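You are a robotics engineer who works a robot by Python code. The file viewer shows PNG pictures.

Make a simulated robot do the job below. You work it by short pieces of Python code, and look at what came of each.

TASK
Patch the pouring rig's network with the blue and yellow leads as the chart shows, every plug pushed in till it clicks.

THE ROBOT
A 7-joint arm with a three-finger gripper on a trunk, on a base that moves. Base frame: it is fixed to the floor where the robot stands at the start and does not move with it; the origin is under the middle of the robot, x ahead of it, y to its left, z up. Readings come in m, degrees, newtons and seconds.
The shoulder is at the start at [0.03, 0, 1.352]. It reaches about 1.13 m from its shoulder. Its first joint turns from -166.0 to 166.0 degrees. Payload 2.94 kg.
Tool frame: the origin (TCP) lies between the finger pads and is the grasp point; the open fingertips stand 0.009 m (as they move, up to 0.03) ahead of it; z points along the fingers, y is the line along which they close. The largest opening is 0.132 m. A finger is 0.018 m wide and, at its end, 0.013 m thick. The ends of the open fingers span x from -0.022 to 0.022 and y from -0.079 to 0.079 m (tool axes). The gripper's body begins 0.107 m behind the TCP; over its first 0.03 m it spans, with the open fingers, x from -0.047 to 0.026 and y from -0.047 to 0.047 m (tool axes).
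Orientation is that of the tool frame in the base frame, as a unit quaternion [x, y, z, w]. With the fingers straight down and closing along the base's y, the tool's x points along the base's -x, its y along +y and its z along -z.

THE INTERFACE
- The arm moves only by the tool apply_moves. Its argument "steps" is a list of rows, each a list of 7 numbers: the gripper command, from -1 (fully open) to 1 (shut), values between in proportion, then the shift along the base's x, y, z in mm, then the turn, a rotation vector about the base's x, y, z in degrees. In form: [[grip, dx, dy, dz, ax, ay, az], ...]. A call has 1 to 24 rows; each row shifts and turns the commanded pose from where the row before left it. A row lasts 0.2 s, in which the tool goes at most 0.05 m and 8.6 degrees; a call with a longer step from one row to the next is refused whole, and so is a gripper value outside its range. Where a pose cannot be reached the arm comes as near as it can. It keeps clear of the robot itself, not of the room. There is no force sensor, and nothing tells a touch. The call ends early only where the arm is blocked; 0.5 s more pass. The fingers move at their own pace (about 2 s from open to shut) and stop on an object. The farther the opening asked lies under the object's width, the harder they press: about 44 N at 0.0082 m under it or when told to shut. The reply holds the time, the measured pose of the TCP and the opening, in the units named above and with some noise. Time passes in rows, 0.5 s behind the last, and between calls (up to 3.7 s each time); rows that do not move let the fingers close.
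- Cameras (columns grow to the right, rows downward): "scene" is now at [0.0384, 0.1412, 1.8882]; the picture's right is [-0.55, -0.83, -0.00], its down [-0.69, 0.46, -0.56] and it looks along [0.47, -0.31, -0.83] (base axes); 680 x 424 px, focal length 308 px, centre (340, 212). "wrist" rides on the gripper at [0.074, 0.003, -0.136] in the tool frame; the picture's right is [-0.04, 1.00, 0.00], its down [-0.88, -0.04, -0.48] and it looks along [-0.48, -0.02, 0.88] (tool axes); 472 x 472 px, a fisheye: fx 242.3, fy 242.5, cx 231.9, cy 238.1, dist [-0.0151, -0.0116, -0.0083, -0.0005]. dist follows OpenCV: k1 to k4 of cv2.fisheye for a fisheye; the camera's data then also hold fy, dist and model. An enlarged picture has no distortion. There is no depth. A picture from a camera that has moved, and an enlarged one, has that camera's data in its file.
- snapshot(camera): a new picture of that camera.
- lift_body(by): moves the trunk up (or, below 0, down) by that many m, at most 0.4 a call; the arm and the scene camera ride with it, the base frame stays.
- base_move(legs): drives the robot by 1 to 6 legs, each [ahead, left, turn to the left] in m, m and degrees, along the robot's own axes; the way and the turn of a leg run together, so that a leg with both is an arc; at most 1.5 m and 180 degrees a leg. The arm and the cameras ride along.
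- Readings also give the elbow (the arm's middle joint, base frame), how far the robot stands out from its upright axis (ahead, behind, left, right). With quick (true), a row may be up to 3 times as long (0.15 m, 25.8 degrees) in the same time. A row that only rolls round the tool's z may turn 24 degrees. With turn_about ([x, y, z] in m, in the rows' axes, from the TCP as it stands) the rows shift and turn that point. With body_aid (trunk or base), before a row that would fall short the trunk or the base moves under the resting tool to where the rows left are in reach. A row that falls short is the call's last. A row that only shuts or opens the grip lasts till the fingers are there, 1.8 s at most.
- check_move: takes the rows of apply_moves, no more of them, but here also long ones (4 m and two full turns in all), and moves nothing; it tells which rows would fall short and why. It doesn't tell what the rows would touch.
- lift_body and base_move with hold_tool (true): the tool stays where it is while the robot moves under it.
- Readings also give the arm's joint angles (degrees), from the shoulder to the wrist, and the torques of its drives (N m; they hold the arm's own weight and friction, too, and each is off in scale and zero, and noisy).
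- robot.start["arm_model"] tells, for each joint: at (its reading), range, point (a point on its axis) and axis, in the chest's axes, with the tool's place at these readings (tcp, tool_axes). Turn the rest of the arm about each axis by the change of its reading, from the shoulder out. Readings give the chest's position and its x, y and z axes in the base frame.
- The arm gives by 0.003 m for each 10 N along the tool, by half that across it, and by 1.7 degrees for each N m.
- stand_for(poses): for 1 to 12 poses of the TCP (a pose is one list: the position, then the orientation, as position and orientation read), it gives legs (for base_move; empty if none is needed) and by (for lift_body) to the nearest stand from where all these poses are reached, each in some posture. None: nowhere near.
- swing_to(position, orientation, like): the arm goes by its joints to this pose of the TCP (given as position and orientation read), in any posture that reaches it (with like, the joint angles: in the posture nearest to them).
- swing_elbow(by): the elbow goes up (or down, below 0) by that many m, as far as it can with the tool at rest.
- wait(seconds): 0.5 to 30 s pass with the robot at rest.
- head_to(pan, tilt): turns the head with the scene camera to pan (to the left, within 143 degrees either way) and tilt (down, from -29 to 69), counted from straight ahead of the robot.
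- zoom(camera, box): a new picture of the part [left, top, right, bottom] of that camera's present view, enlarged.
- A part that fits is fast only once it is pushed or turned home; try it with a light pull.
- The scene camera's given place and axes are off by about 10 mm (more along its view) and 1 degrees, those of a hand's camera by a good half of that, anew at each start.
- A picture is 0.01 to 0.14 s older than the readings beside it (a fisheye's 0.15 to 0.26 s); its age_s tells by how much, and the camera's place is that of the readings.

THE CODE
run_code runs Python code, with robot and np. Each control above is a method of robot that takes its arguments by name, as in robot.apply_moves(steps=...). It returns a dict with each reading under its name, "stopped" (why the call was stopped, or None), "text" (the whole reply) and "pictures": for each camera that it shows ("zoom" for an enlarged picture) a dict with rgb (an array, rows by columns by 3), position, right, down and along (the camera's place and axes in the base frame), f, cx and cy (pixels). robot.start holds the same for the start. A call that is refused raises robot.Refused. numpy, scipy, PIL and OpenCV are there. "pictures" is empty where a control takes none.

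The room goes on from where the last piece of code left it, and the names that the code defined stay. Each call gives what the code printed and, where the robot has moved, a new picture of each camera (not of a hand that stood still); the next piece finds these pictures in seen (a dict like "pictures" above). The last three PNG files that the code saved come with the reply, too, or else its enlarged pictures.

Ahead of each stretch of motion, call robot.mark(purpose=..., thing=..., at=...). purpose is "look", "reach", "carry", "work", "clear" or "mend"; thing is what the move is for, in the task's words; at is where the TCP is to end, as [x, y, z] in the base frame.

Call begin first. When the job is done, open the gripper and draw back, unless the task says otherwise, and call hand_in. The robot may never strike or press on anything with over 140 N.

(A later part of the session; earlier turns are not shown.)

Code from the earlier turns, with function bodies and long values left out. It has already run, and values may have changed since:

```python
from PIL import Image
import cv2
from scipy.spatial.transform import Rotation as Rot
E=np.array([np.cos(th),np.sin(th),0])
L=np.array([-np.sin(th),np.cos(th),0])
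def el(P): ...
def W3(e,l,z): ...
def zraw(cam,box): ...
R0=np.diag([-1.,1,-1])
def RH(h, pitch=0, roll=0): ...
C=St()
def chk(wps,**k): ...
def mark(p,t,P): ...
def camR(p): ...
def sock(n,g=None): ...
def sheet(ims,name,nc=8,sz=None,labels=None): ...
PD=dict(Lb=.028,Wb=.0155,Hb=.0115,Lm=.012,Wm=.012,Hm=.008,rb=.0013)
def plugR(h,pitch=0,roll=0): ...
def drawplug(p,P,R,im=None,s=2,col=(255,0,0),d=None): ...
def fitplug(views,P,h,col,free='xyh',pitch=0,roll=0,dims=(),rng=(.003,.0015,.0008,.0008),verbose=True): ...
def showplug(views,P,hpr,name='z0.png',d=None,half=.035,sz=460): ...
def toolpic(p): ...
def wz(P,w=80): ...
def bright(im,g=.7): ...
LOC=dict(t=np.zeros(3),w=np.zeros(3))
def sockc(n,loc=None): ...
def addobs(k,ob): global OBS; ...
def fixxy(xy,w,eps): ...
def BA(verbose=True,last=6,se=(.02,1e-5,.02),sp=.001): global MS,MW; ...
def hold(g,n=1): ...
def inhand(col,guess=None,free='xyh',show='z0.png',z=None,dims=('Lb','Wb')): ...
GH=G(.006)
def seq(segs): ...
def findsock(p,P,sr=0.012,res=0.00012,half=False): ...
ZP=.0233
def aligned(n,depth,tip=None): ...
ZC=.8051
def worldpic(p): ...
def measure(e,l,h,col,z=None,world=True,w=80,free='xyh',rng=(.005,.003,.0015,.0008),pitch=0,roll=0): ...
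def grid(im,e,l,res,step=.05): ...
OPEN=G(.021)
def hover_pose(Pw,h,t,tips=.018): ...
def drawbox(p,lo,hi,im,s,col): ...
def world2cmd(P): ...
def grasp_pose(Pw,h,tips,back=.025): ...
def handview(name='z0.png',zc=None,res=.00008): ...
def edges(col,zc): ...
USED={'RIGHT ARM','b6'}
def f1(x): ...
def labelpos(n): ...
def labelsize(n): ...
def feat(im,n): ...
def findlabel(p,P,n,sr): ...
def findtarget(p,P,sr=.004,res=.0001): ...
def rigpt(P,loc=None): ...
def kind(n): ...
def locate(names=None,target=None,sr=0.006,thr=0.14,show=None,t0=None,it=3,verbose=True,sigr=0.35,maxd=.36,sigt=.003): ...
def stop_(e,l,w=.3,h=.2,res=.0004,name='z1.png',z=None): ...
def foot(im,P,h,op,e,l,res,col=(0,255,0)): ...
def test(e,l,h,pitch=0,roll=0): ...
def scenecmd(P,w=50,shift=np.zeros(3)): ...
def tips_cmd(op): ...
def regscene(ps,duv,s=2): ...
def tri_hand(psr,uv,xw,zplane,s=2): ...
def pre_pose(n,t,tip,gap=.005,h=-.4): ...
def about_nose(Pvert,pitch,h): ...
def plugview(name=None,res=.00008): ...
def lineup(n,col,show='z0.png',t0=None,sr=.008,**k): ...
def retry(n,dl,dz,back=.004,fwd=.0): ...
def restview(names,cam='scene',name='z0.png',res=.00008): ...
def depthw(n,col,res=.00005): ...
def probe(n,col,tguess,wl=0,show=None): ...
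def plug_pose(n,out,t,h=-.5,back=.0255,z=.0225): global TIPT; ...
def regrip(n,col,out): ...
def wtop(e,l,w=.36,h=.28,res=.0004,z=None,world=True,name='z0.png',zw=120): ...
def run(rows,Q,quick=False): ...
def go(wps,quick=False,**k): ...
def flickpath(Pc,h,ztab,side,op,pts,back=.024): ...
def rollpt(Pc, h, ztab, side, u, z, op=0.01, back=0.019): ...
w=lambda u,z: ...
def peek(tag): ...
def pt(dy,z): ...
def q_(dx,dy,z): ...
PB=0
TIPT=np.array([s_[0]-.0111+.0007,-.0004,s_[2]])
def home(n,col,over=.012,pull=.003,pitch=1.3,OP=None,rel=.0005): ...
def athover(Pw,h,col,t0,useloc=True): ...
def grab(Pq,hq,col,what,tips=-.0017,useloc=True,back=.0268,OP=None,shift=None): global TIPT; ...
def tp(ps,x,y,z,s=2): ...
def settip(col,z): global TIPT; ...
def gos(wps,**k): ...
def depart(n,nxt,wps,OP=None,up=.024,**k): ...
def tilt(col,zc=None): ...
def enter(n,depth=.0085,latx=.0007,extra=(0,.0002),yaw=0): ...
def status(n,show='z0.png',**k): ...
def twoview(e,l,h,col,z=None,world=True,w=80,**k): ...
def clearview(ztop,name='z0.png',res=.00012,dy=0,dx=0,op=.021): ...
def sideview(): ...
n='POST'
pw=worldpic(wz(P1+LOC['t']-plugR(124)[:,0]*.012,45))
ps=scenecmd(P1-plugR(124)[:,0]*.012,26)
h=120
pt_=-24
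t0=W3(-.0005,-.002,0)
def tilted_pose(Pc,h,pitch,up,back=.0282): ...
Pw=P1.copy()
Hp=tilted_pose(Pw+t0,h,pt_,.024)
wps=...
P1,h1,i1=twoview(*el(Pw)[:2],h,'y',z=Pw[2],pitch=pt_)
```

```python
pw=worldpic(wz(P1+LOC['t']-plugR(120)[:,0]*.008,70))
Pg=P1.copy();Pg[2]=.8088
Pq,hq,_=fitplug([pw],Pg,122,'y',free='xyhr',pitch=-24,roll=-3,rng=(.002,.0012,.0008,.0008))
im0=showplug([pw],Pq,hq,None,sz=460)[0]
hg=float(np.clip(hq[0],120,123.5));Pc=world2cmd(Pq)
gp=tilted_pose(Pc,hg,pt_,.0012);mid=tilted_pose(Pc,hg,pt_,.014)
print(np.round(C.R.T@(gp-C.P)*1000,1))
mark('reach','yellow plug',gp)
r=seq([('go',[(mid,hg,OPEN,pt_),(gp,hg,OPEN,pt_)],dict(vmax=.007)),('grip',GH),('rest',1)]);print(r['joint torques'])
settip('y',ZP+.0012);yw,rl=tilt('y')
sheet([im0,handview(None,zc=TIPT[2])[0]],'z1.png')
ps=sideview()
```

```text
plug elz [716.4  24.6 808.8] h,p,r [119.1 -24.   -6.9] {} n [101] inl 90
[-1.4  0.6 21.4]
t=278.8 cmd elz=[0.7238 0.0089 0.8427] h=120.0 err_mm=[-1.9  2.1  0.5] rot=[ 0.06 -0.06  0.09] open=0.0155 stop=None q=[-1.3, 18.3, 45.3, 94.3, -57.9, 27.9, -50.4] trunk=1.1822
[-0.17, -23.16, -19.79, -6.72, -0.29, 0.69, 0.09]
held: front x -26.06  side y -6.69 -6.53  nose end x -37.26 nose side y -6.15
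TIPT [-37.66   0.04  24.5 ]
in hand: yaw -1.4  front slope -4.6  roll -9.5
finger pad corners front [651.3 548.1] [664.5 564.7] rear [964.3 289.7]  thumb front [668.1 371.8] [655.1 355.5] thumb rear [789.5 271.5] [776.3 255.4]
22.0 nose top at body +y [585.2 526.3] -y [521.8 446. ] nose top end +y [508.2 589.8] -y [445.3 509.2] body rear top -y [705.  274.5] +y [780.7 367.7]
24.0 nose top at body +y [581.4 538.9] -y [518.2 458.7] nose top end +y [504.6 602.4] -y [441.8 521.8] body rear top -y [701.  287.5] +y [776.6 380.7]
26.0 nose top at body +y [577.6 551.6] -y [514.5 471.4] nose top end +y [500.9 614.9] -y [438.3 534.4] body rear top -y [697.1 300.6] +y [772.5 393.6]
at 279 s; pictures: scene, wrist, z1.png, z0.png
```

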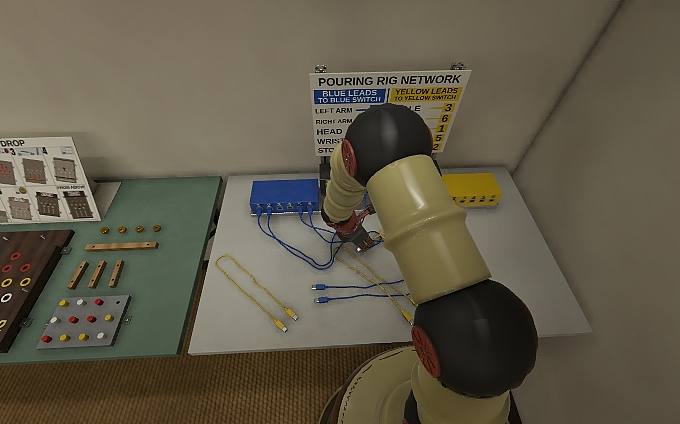

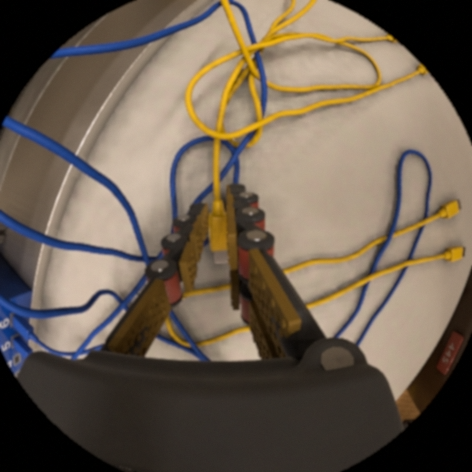

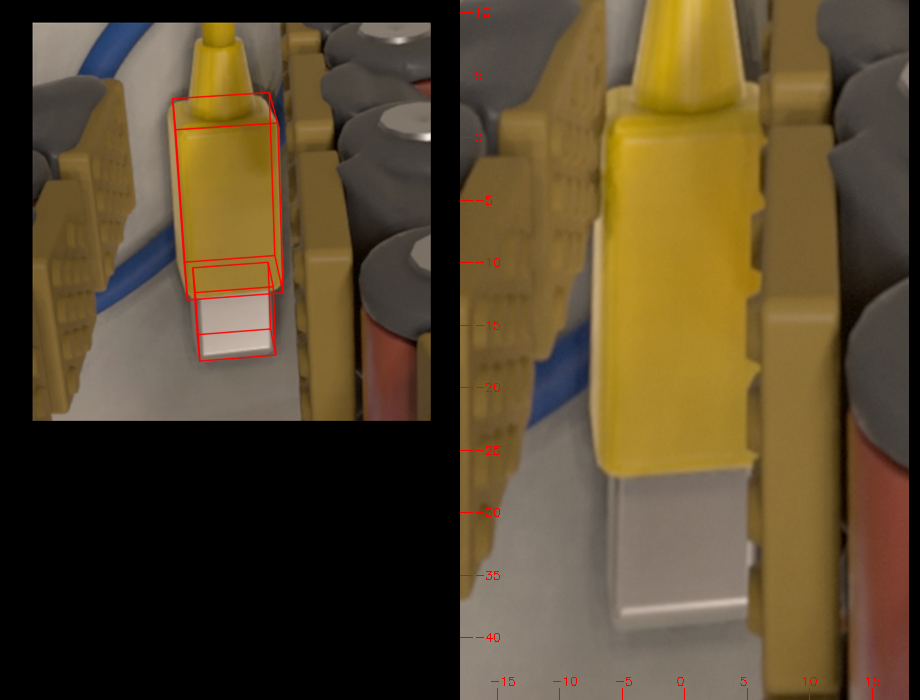

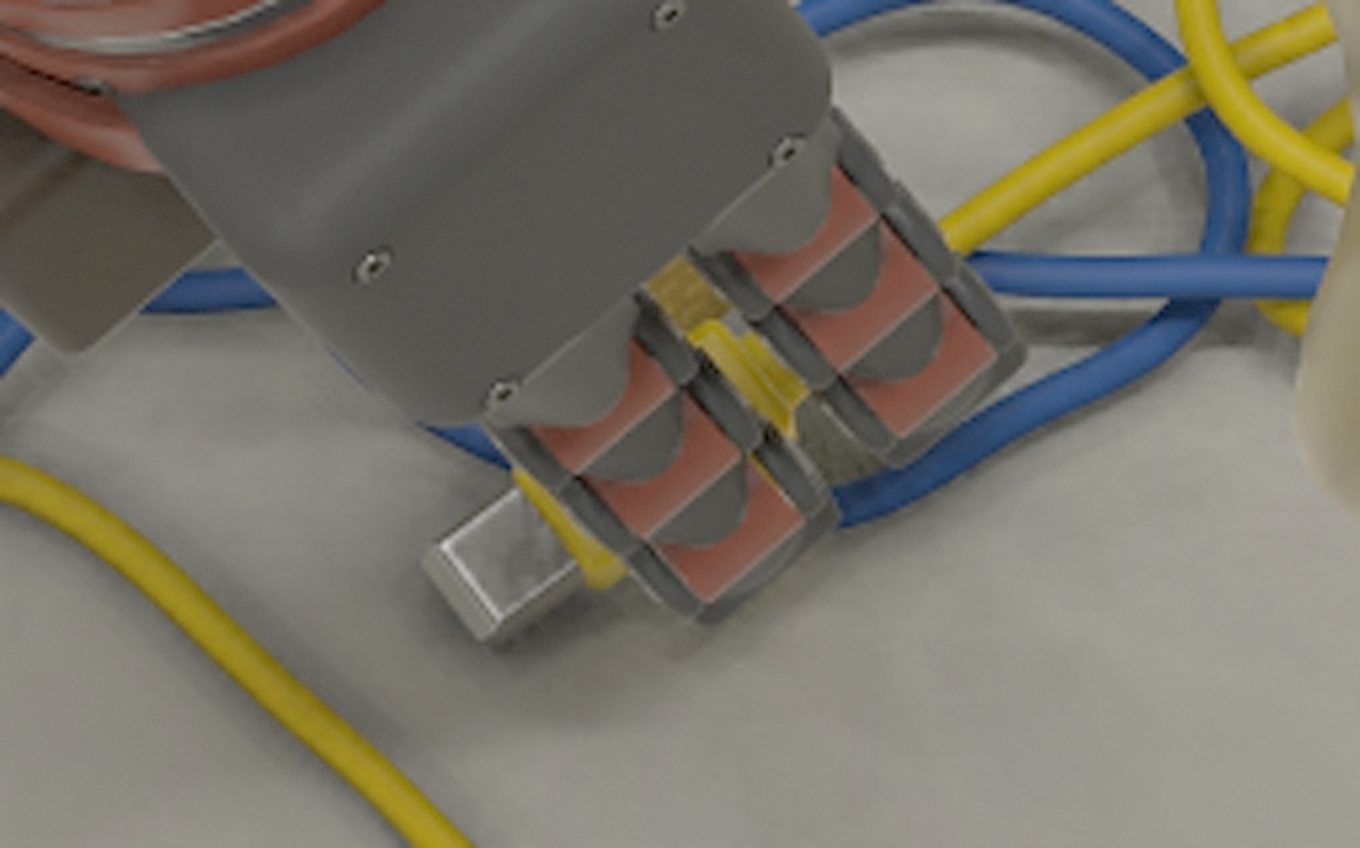

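```python
p=toolpic(zraw('wrist',[184,192,264,272]))
def inhand_draw(p,tip,yaw,pitch,roll,s=2):
    Rp=Rot.from_euler('z',yaw,degrees=True).as_matrix()@Rot.from_euler('y',-pitch,degrees=True).as_matrix()@Rot.from_euler('x',roll,degrees=True).as_matrix()
    Rt=R0@Rp   # plug axes in the tool frame
    return drawplug(p,tip-Rt[:,0]*.0118,Rt,s=s)
print(R0,PD)
q=dict(p);q['rgb']=bright(p['rgb'])
ims=[np.array(Image.fromarray(q['rgb']).resize((1416,1416),Image.BICUBIC))[100:1250,330:930]]
for pp in (6,12):
    im=inhand_draw(q,np.array([-.0383,.0002,.0247]),0,pp,-9,s=3);ims.append(im[100:1250,330:930])
sheet(ims,'z0.png',nc=3)
```

```text
[[-1.  0.  0.]
 [ 0.  1.  0.]
 [ 0.  0. -1.]] {'Lb': 0.027, 'Wb': 0.0142, 'Hb': 0.0122, 'Lm': 0.012, 'Wm': 0.0117, 'Hm': 0.008, 'rb': 0.0013}
at 279 s; pictures: z0.png
```

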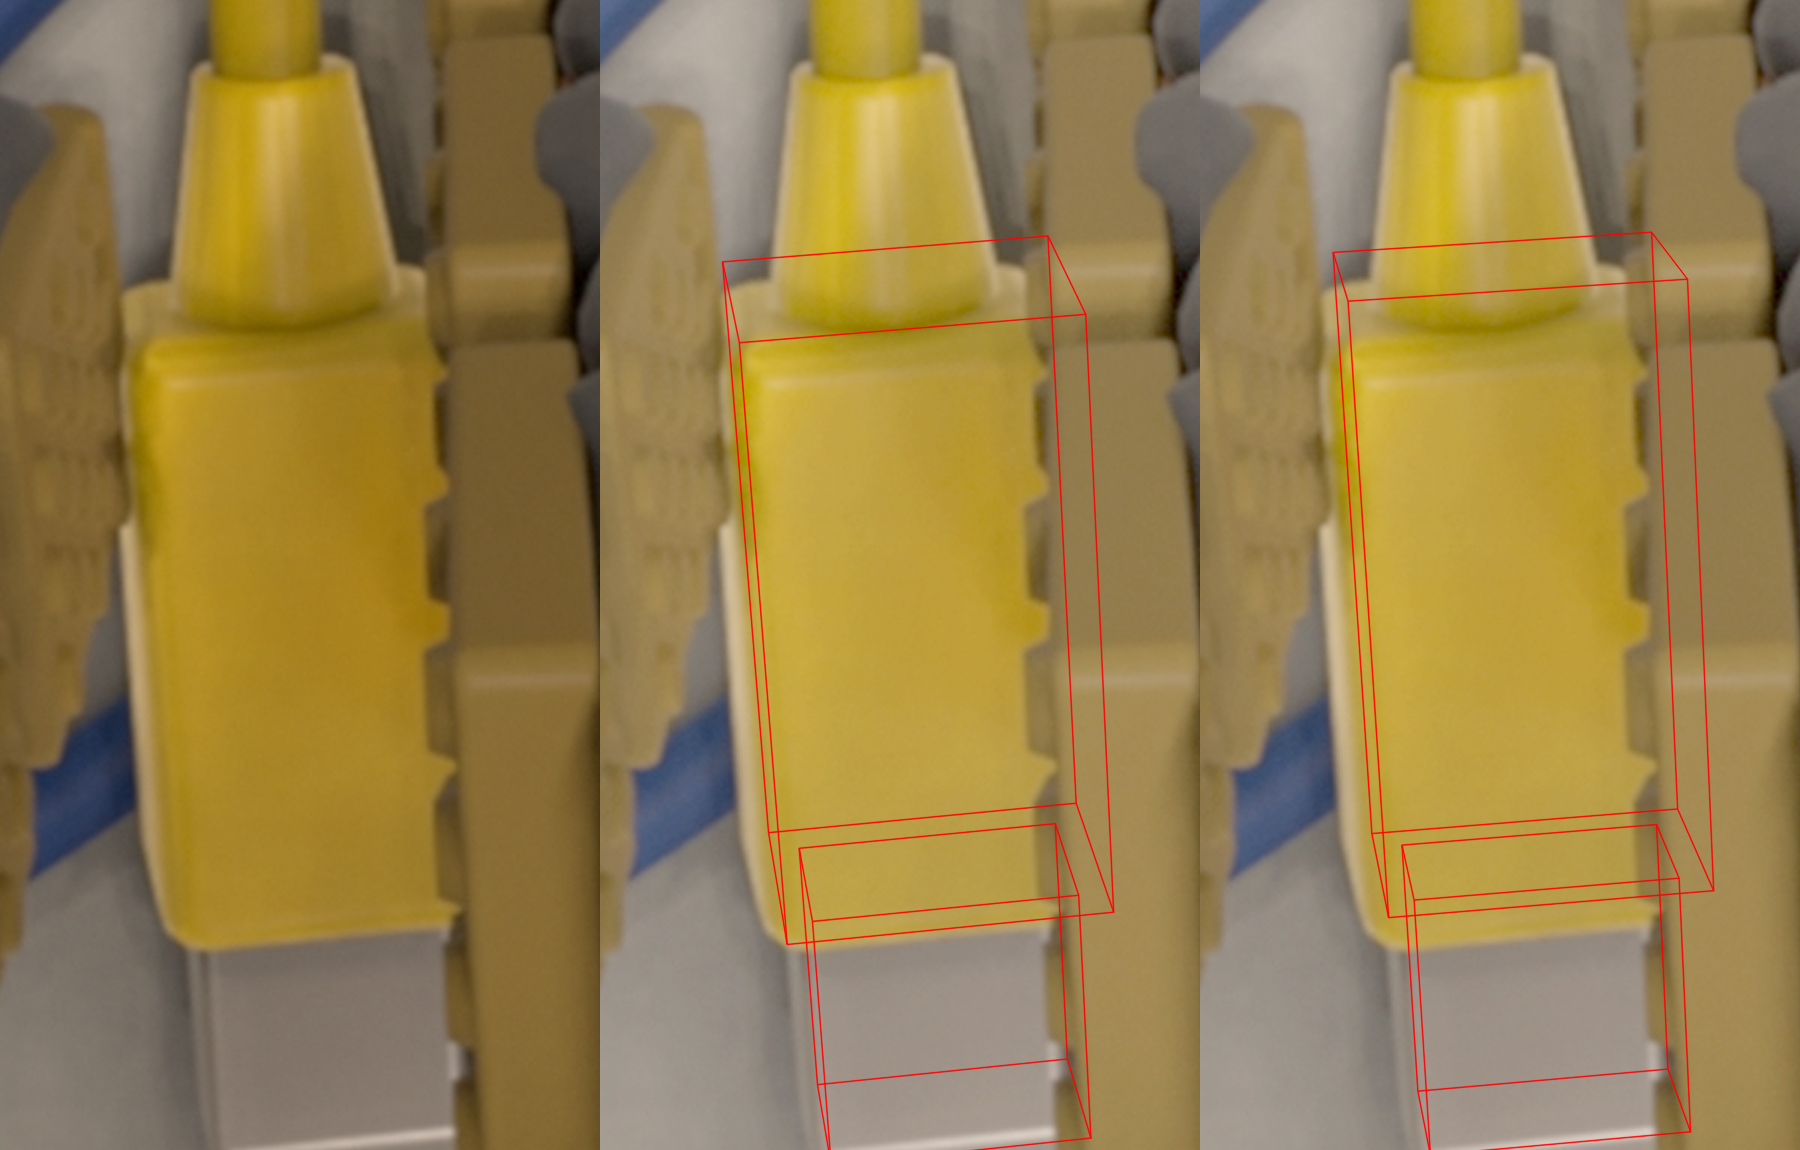

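```python
RB=0
def pre_pose(n,t,tip,gap=.005,h=-.4): return sock(n)+t-E*gap-RH(h,PB,RB)@tip
def about_nose(Pvert,pitch,h):
    piv=TIPT+np.array([.011,0,0]);return Pvert+RH(h,PB,RB)@piv-RH(h,PB+pitch,RB)@piv
def enter(n,depth=.0085,latx=.0007,extra=(0,.0002),yaw=0):
    s_=C.R.T@(sockc(n)-C.P);m=el(C.R@(s_-TIPT));m[1]+=extra[0];m[2]+=extra[1];dl=m[1]+np.clip(m[1]*1.0,-latx,latx)
    h=C.h+0.8*(np.degrees(LOC['w'][2])-yaw-C.h);P0=C.P+C.R@TIPT-RH(h,PB,RB)@TIPT
    P1=P0+W3(max(m[0]-.0025,0),dl,m[2]);P2=P0+W3(m[0]+depth,m[1]+(dl-m[1])*.8,m[2])
    C.seat=P0+W3(m[0]+.0108,m[1]+(dl-m[1])*.6,m[2]);C.t_free=LOC['t'].copy();C.w_free=LOC['w'].copy()
    mark('work',f'push plug into {n}',C.seat)
    r=seq([('go',[(P1,h,GH,PB,RB)],dict(vmax=.004)),('go',[(P2,h,GH,PB,RB)],dict(vmax=.0035))]);print(r['joint torques'])
    LOC['t']=LOC['t']+E*.0035;LOC['w']=LOC['w']-L*np.radians(.3)
    USED.add(n)
    return status(n,sr=.010,sigr=.5)
def retry(n,dl,dz,back=.007,fwd=.0):
    d=W3(0,dl,dz);P1=C.P+d-E*back;P2=C.P+d+E*fwd
    C.seat=C.seat+d*.8
    mark('work',f'push plug into {n}',C.seat)
    r=seq([('go',[(P1,C.h,GH,PB,RB)],dict(vmax=.005)),('go',[(P2,C.h,GH,PB,RB)],dict(vmax=.003))]);print(r['joint torques'])
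    LOC['t']=C.t_free+E*.004
    return status(n,sr=.012,sigr=.5)
def home(n,col,over=.012,pull=.0035,pitch=1.3,OP=None,rel=.0005):
    h=C.h
    mark('work',f'push plug home in {n}',C.seat)
    r=go([(about_nose(C.seat+E*over,pitch,h),h,GH,PB+pitch,RB)],vmax=.006)
    i1=probe(n,col,C.t_free+E*(over-.001),-1.1)
    f=-(r['joint torques'][5]-.1)/.29
    if f<15:
        print('only %.0f N: not pulled yet'%f);Image.fromarray(i1).save('z0.png');return False
    mark('work',f'light pull on plug in {n}',C.seat)
    r=go([(C.seat-E*pull,h,GH,PB,RB)],vmax=.008)
    i2=probe(n,col,C.t_free-E*(pull+.0005),.2)
    mark('clear',f'plug in {n}',C.seat)
    r=seq([('go',[(C.seat+E*rel,h,GH,PB,RB)]),('grip',OP or OPEN),('rest',1)])
    i3=probe(n,col,C.t_free-E*.001,0)
    sheet([i1,i2,i3],'z0.png');return True
def depart(n,nxt,wps,OP=None,up=.024,**k):
    OP=OP or C.g
    P1=C.P+W3(-.004,0,0)-C.R[:,2]*up
    mark('reach',nxt,wps[-1][0])
    return gos([(P1,C.h,OP,C.pitch,C.roll)]+wps,**k)
TIPT=np.array([-.0385,-.0001,.02475]);PB=-5;RB=8.5
n='y1';t0=W3(-.004,-.003,-.0005)
pre=pre_pose(n,t0,TIPT,gap=.006,h=.5)
wps=[(C.P+W3(-.008,.006,.03),117,GH,-20,0),(W3(.675,-.04,.925),85,GH,-12,2),(W3(.675,-.16,.93),48,GH,-7,5),(W3(.725,-.265,.905),15,GH,PB,RB),(pre+W3(-.035,.002,.005),3,GH,PB,RB),(pre,.5,GH,PB,RB)]
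chk(wps)
mark('carry','yellow plug to yellow socket 1',pre)
gos(wps,vmax=.024)
lineup(n,'y',t0=t0);yw,rl=tilt('y');print(C.r['joint torques'])
wtop(.73,-.22,w=.44,h=.2,res=.0004,name='z1.png',zw=100);
```

```text
18 rows: every row is in reach
t=283.7 cmd elz=[ 0.8265 -0.2959  0.8747] h=0.5 err_mm=[-1.3 -0.5  0.1] rot=[-0.23 -0.    0.09] open=0.0151 stop=None q=[40.1, 45.5, 20.1, 67.4, 6.7, 55.1, -29.3] trunk=1.1828
locate t [-5.02 -0.29  0.46] w [ 0.02 -0.1  -0.27] sd [0.08 0.14 0.16] m:CART=0.02 m:y1=0.01 l:y3=0.07 m:y4=0.06 l:y4=0.05 m:y5=0.02 l:y5=0.07 m:y6=0.14
socket in tool [-43.47   2.55  23.64]  miss (ahead, left, up) mm [5.06 2.5  1.05]
in hand: yaw -1.2  front slope -2.8  roll -6.2
[1.01, -34.64, -25.29, -11.43, 0.0, 0.08, 0.03]
at 285 s; pictures: scene, wrist, z2.png, z0.png, z1.png
```

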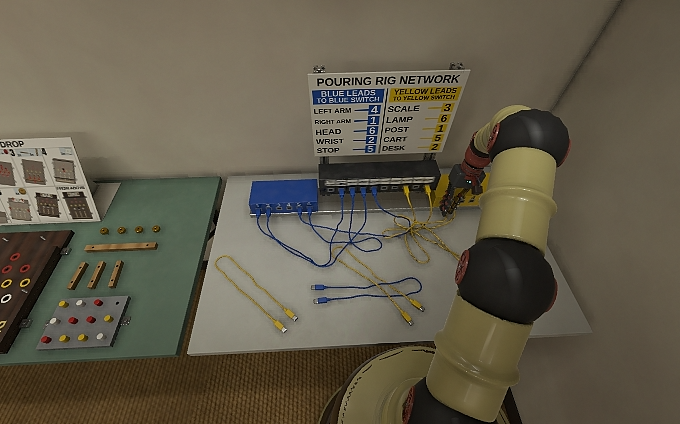

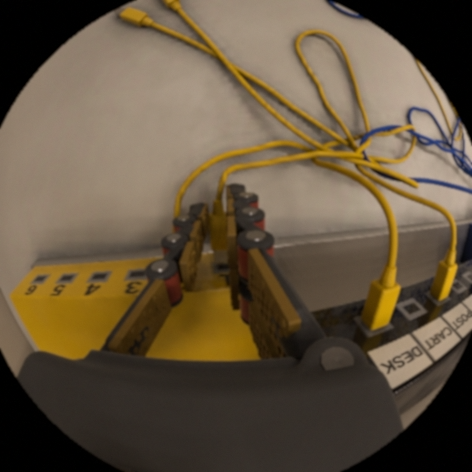

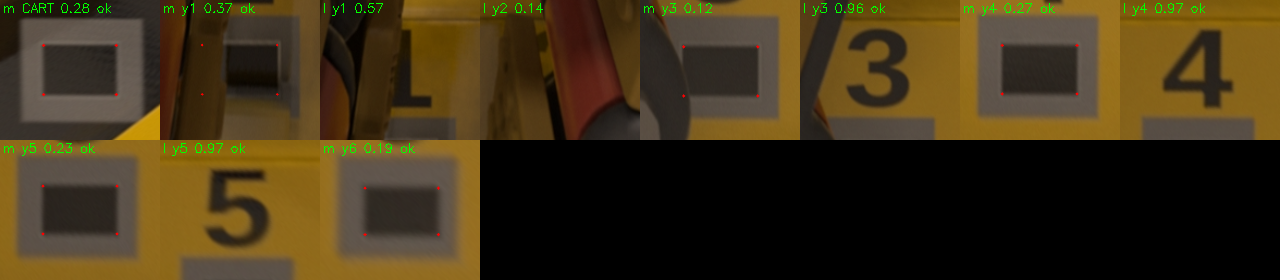

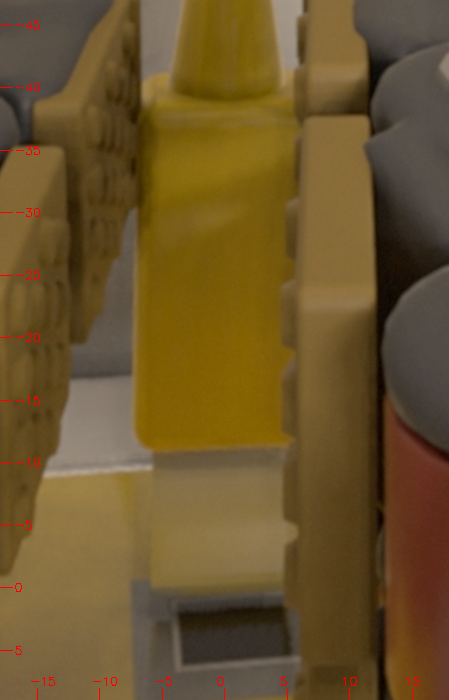

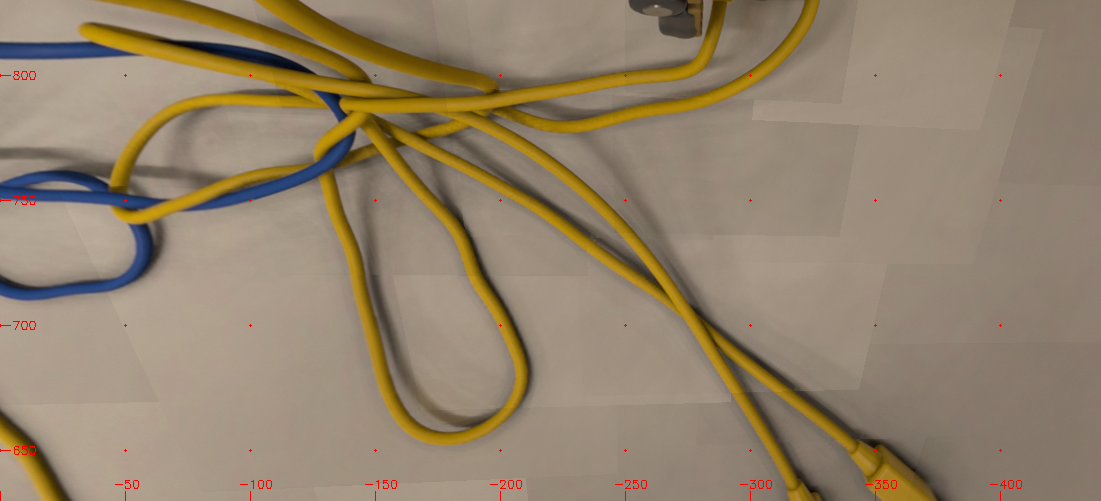

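```python
def closein(n,col,gap=.003,extra=(0,0),yaw=0):
    s_=C.R.T@(sockc(n)-C.P);m=el(C.R@(s_-TIPT));m[1]+=extra[0];m[2]+=extra[1]
    h=C.h+0.8*(np.degrees(LOC['w'][2])-yaw-C.h);P0=C.P+C.R@TIPT-RH(h,PB,RB)@TIPT
    P1=P0+W3(max(m[0]-gap,0),m[1],m[2]);mark('carry',f'plug to {n}',P1)
    gos([(P1,h,GH,PB,RB)],vmax=.003);return lineup(n,col)
TIPT[1]=-.0004;RB=6.5
closein(n,'y',yaw=-1,extra=(.0003,0));yw,rl=tilt('y')
```

```text
t=285.9 cmd elz=[ 0.8286 -0.292   0.8758] h=0.7 err_mm=[-2.3  0.9  0.3] rot=[-0.31 -0.04 -0.05] open=0.0151 stop=None q=[38.9, 44.3, 20.6, 68.5, 4.4, 53.4, -27.0] trunk=1.1828
locate t [-4.24 -2.01 -0.  ] w [ 0.25 -0.09 -0.32] sd [0.08 0.12 0.15] m:CART=0.02 m:y1=0.07 l:y1=0.26 m:y3=0.05 l:y3=0.03 m:y4=0.01 l:y4=0.07 m:y5=0.02 l:y5=0.11 m:y6=0.09
socket in tool [-42.27  -2.39  24.66]  miss (ahead, left, up) mm [ 3.76 -1.94 -0.47]
in hand: yaw -0.9  front slope -3.2  roll -6.4
at 286 s; pictures: scene, wrist, z2.png, z0.png
```

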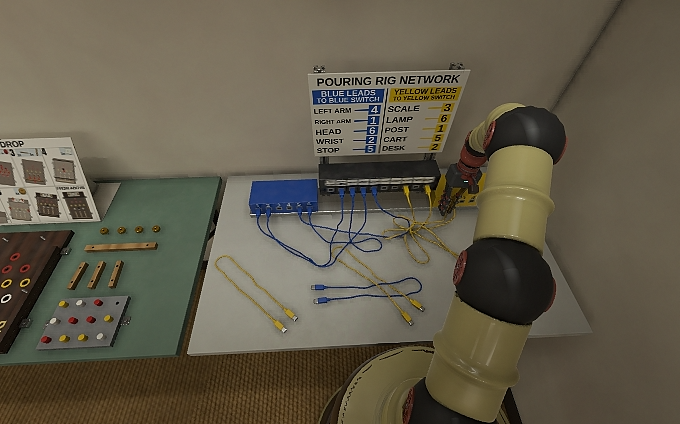

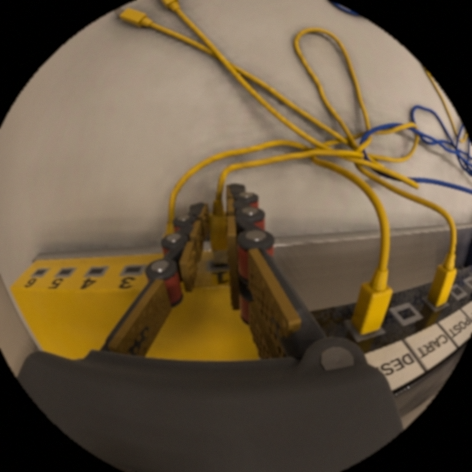

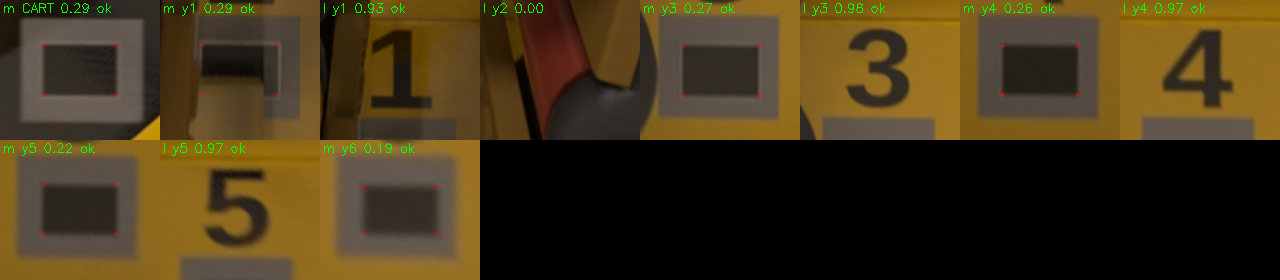

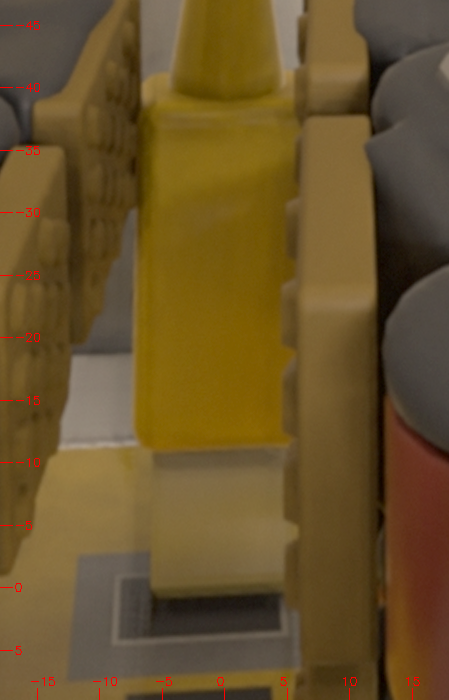

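```python
d,im=enter(n,yaw=-1,extra=(0,.0003),latx=.0006)
if d>2.8 and LOC['sd'][0]<2: ok=home(n,'y',pitch=3)
```

```text
t=287.7 cmd elz=[ 0.8408 -0.2944  0.8757] h=0.7 err_mm=[-6.4  1.9  0.5] rot=[-0.28  0.65  0.1 ] open=0.0151 stop=None q=[38.7, 46.4, 19.5, 66.1, 4.1, 55.5, -26.5] trunk=1.1824
[-1.49, -36.17, -28.46, -15.74, 0.65, -2.76, 0.09]
t [ 1.  -3.1 -0.5] sd [0.09 0.14 0.16] nose depth 3.04  socket left -0.59 up -0.55
t=289.0 cmd elz=[ 0.8538 -0.2943  0.8743] h=0.7 err_mm=[-13.4   1.6  -1.7] rot=[0.07 2.54 0.02] open=0.0151 stop=None q=[38.7, 47.4, 19.4, 65.1, 5.0, 54.9, -27.1] trunk=1.1822
t [ 8.5 -3.   1.9] sd [0.1  0.14 0.13] nose depth 8.96  socket left -0.71 up 1.73
   force ~26.4 N  j4 -24.2 j5 3.02  body front -7.31 mm  pitch -4.56
t=289.9 cmd elz=[ 0.8396 -0.2943  0.8757] h=0.7 err_mm=[ 0.9  1.9 -0.2] rot=[-0.09 -0.   -0.29] open=0.0151 stop=None q=[38.7, 46.1, 19.7, 66.3, 4.6, 54.7, -26.7] trunk=1.1823
t [-6.2 -2.9  1.2] sd [0.09 0.14 0.17] nose depth 9.21  socket left -0.44 up 0.89
   force ~-2.4 N  j4 -10.7 j5 -0.04  body front -6.34 mm  pitch -5.13
t=291.5 cmd elz=[ 0.8436 -0.2943  0.8757] h=0.7 err_mm=[-2.6  1.6  1.2] rot=[0.01 0.22 0.06] open=0.0214 stop=None q=[38.7, 46.9, 19.2, 65.3, 4.7, 55.8, -27.0] trunk=1.1827
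t [-3.4 -3.1 -0.7] sd [0.09 0.14 0.15] nose depth 10.34  socket left -0.85 up -0.89
   force ~3.5 N  j4 -12.7 j5 0.15  body front -6.21 mm  pitch -5.34
at 292 s; pictures: scene, wrist, z0.png
```

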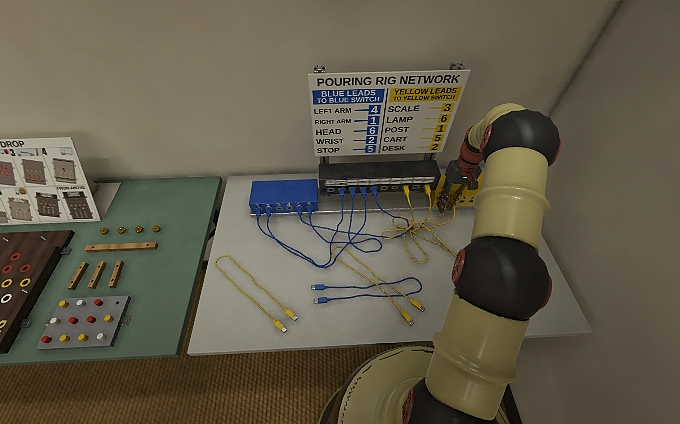

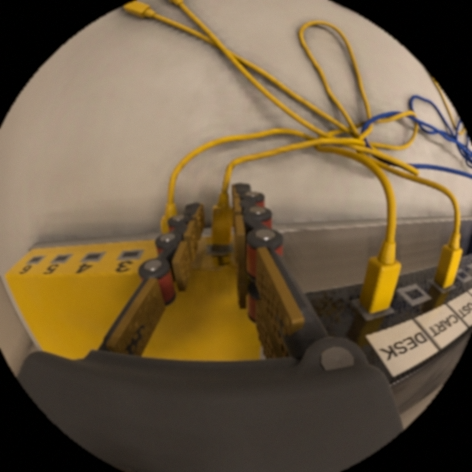

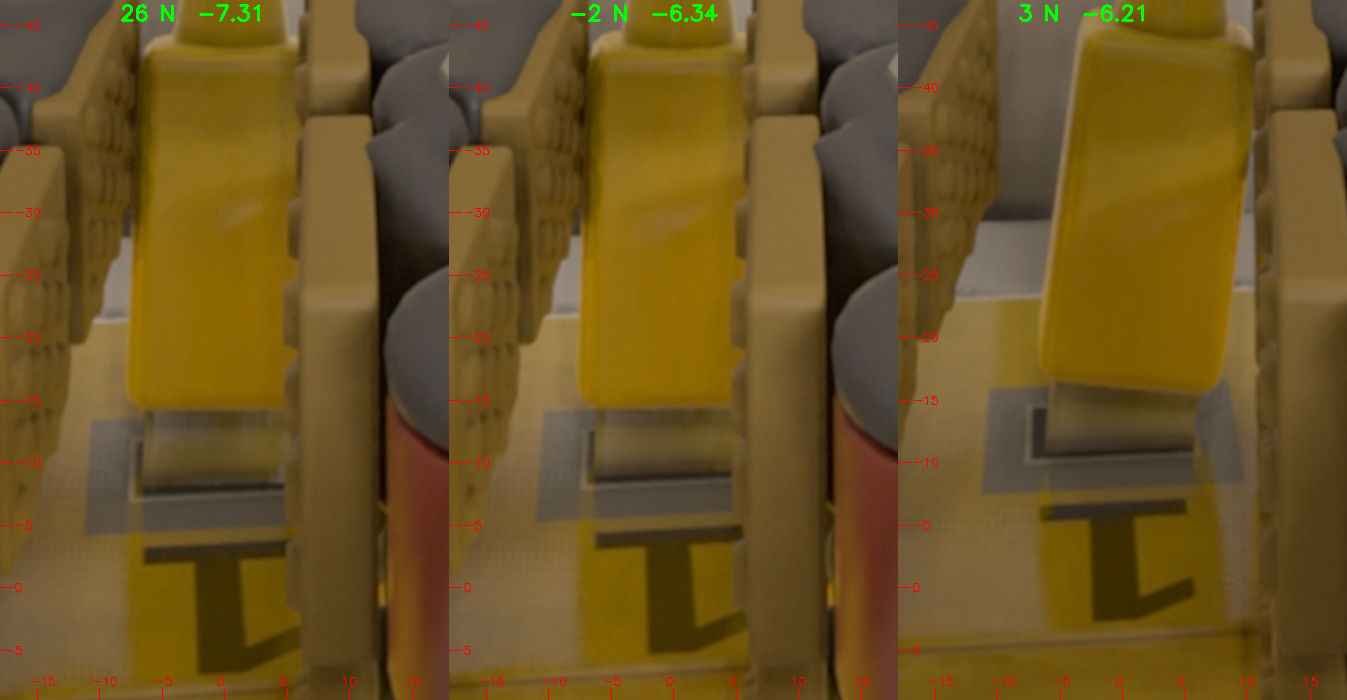

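```python
PB=0;RB=0
t0=W3(-.0055,-.002,0)
P=plug_pose(n,.0063,t0,h=-.3,back=.0275,z=.0226)+L*.0008
print(el(P-C.P)*1000)
mark('mend','yellow plug in socket 1',P)
gos([(P,-.3,OPEN,0,0)],vmax=.005,wmax=3)
C.w_free=np.zeros(3)
im=probe(n,'y',t0);Image.fromarray(im).save('z0.png')
```

```text
[-10.7451   4.7345  -5.6801]
t=292.9 cmd elz=[ 0.8329 -0.2896  0.87  ] h=-0.3 err_mm=[-0.4  1.7  0.2] rot=[-0.01  0.11  0.21] open=0.021 stop=None q=[37.1, 41.2, 21.7, 74.1, 0.0, 42.8, -22.0] trunk=1.1827
t [-5.  -2.7  0.3] sd [0.11 0.14 0.18] nose depth 4.25  socket left -1.98 up 0.38
   force ~-0.3 N  j4 -10.2 j5 -0.19  body front -5.99 mm  pitch -0.16
at 293 s; pictures: scene, wrist, z0.png
```

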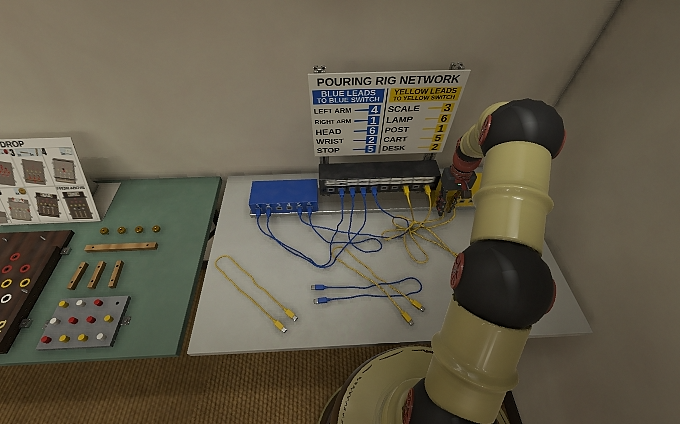

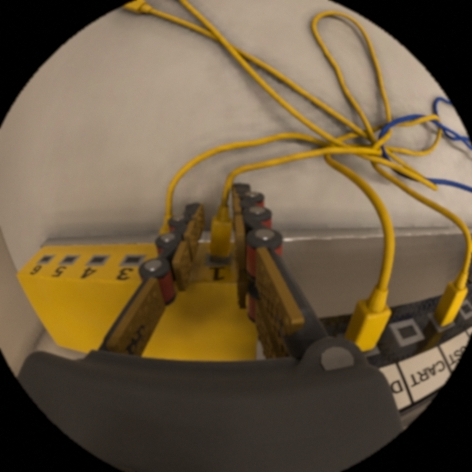

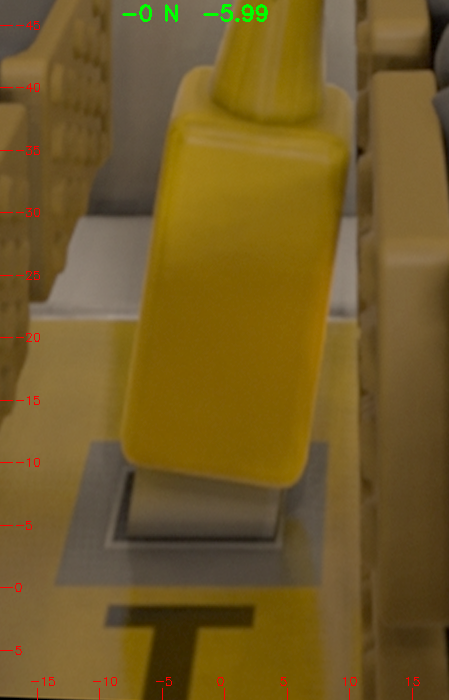

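```python
regrip(n,'y',.0058)
r=robot.wait(seconds=.5);C.r=r
im=probe(n,'y',C.t_free);edges('y',TIPT[2]);yw,rl=tilt('y');Image.fromarray(im).save('z0.png')
```

```text
t=294.6 cmd elz=[ 0.8329 -0.292   0.87  ] h=-0.3 err_mm=[-1.   2.8 -0.2] rot=[0.3  0.39 0.33] open=0.0153 stop=None q=[37.4, 41.5, 21.4, 74.0, 0.2, 43.2, -22.4] trunk=1.1836
t [-4.3 -3.4  0.6] sd [0.11 0.14 0.18] nose depth 4.51  socket left -0.33 up 0.41
   force ~2.0 N  j4 -11.4 j5 -0.48  body front -5.81 mm  pitch -0.32
held: front x -30.28  side y -8.05 -7.86  nose end x -41.48 nose side y -7.10
in hand: yaw -2.9  front slope 0.2  roll -4.2
at 295 s; pictures: scene, wrist, z0.png
```

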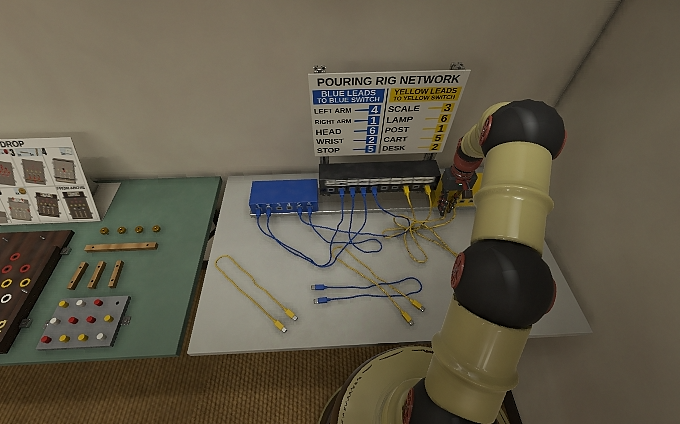

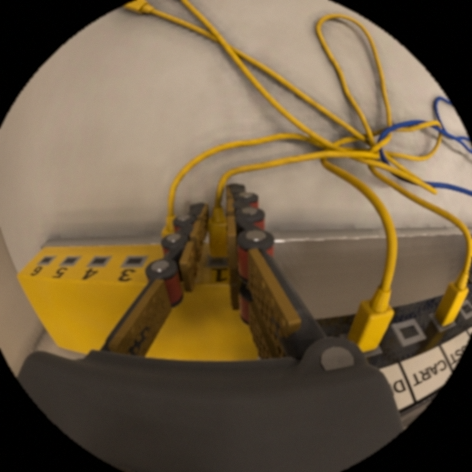

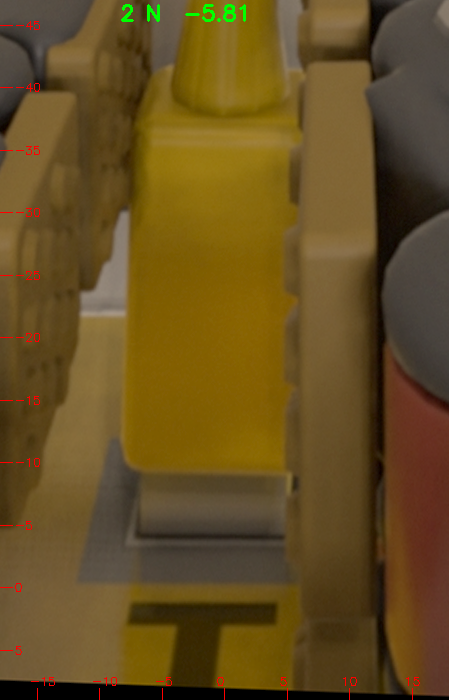

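```python
def home(n,col,over=.012,pull=.0035,pitch=1.3,OP=None,rel=.0005,dh=0):
    h=C.h+dh
    if dh: piv=TIPT+np.array([.006,0,0]);C.seat=C.seat+RH(C.h,PB,RB)@piv-RH(h,PB,RB)@piv
    mark('work',f'push plug home in {n}',C.seat)
    r=go([(about_nose(C.seat+E*over,pitch,h),h,GH,PB+pitch,RB)],vmax=.006)
    i1=probe(n,col,C.t_free+E*(over-.001),-1.1)
    f=-(r['joint torques'][5]-.1)/.29;fr=depthw(n,col)
    if f<15 or fr<-2.2:
        print('%.0f N, front %.1f: not home, not pulled yet'%(f,fr));Image.fromarray(i1).save('z0.png');return False
    mark('work',f'light pull on plug in {n}',C.seat)
    r=go([(C.seat-E*pull,h,GH,PB,RB)],vmax=.008)
    i2=probe(n,col,C.t_free-E*(pull+.0005),.2)
    mark('clear',f'plug in {n}',C.seat)
    r=seq([('go',[(C.seat+E*rel,h,GH,PB,RB)]),('grip',OP or OPEN),('rest',1)])
    i3=probe(n,col,C.t_free-E*.001,0)
    sheet([i1,i2,i3],'z0.png');return True
C.seat=C.P+E*.0058-L*.0004
ok=home(n,'y',pitch=0,dh=1.8,over=.012)
```

```text
t=296.2 cmd elz=[ 0.8507 -0.2935  0.87  ] h=1.5 err_mm=[-12.5   3.2  -1.8] rot=[ 0.24  1.54 -0.32] open=0.0153 stop=None q=[36.9, 44.1, 20.2, 71.0, -0.5, 46.1, -22.7] trunk=1.182
t [ 7.5 -4.2  0.3] sd [0.11 0.13 0.13] nose depth 10.09  socket left -0.46 up 0.52
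   force ~24.4 N  j4 -23.1 j5 1.21  body front 0.13 mm  pitch -1.58
t=297.0 cmd elz=[ 0.8352 -0.2935  0.87  ] h=1.5 err_mm=[ 1.5  3.2 -1.7] rot=[-0.13  0.1  -0.08] open=0.0153 stop=None q=[37.3, 41.7, 21.4, 73.6, 0.0, 43.0, -23.5] trunk=1.1818
t [-7.7 -4.1  1.5] sd [0.11 0.15 0.18] nose depth 10.16  socket left -0.38 up 1.35
   force ~-3.0 N  j4 -9.2 j5 -0.79  body front -0.55 mm  pitch -0.43
t=298.1 cmd elz=[ 0.8392 -0.2935  0.87  ] h=1.5 err_mm=[-1.6  1.5  0.9] rot=[ 0.    0.   -0.19] open=0.021 stop=None q=[37.3, 42.0, 21.2, 73.1, 0.1, 43.4, -23.6] trunk=1.1832
t [-3.4 -2.8 -0.3] sd [0.11 0.14 0.17] nose depth 9.97  socket left 0.84 up -0.68
   force ~2.0 N  j4 -11.5 j5 -0.40  body front 0.07 mm  pitch -0.08
at 298 s; pictures: scene, wrist, z0.png
```

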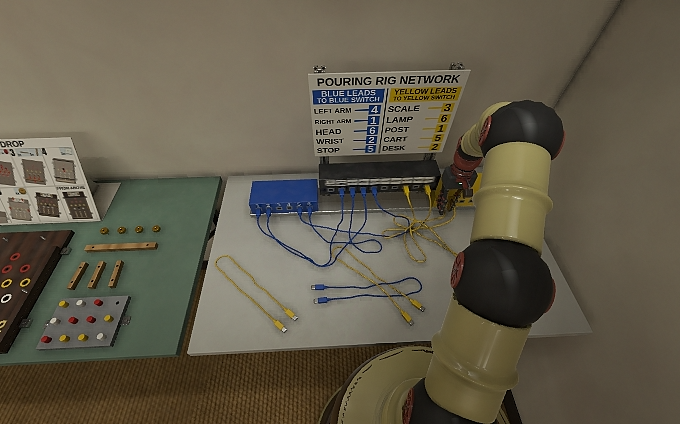

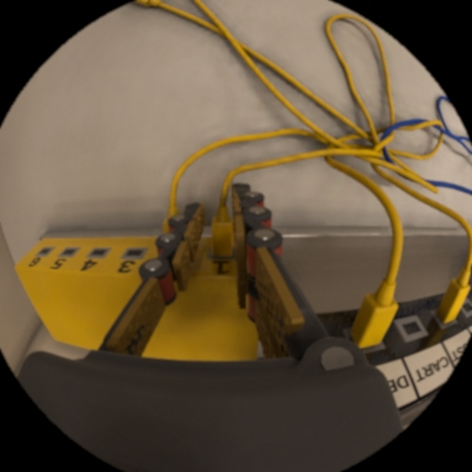

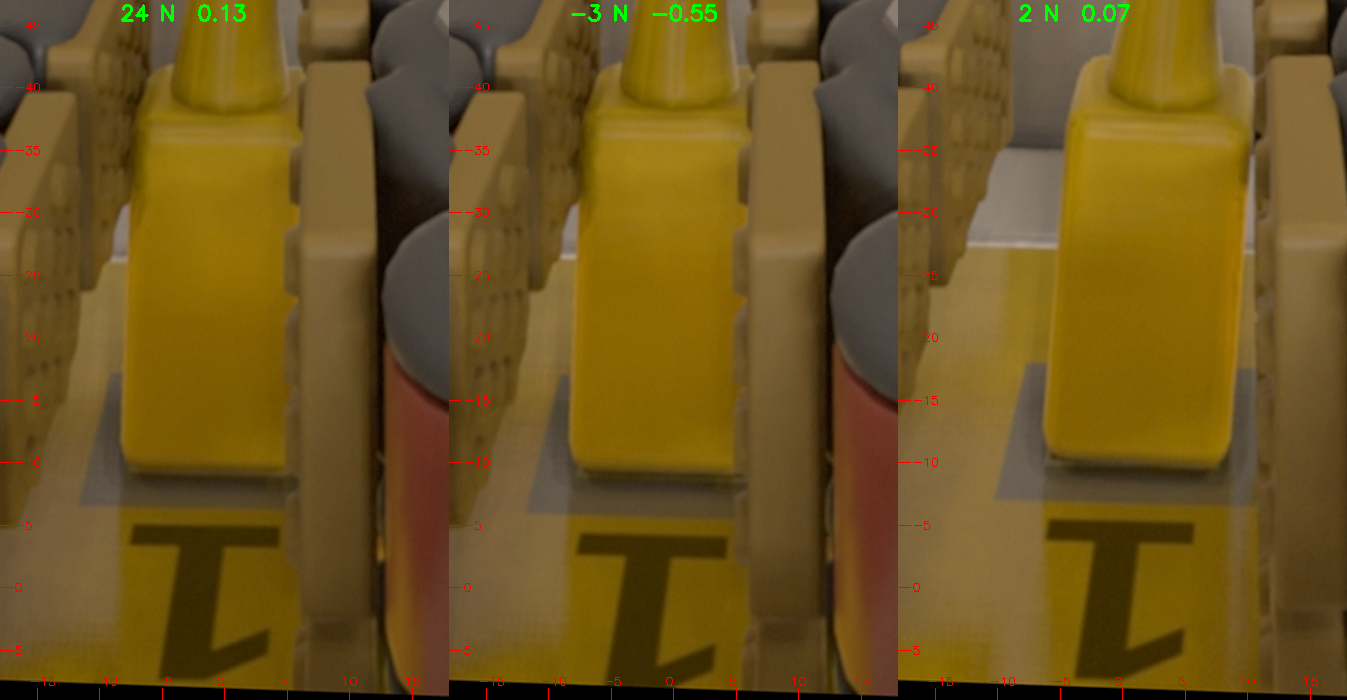

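```python
ps=scenecmd(W3(.77,-.14,.85),90)
Image.fromarray(bright(ps['rgb'],.8)).resize((1360,848),Image.LANCZOS).save('z0.png')
wtop(.72,-.2,w=.44,h=.26,res=.00035,name='z1.png',zw=90);
restview(['RIGHT ARM','HEAD','WRIST','STOP','POST','DESK','b1','b2','b5','b6'],name='z2.png')
```

```text
RIGHT ARM front at -0.56 label 0.97 [-0.    0.04  0.18]
HEAD front at -0.56 label 0.97 [-0.    0.05  0.22]
WRIST front at -0.64 label 0.97 [0.   0.06 0.18]
STOP front at -0.48 label 0.97 [0.   0.09 0.21]
POST front at -0.80 label 0.98 [-0.    0.07  0.22]
DESK front at -0.72 label 0.97 [-0.    0.    0.28]
b1 front at -0.72 label 0.97 [-0.   -0.25  0.39]
b2 front at -0.64 label 0.97 [ 0.   -0.22  0.36]
b5 front at -0.48 label 0.97 [ 0.   -0.09  0.35]
b6 front at -0.64 label 0.98 [ 0.   -0.09  0.37]
at 298 s; pictures: z0.png, z1.png, z2.png
```

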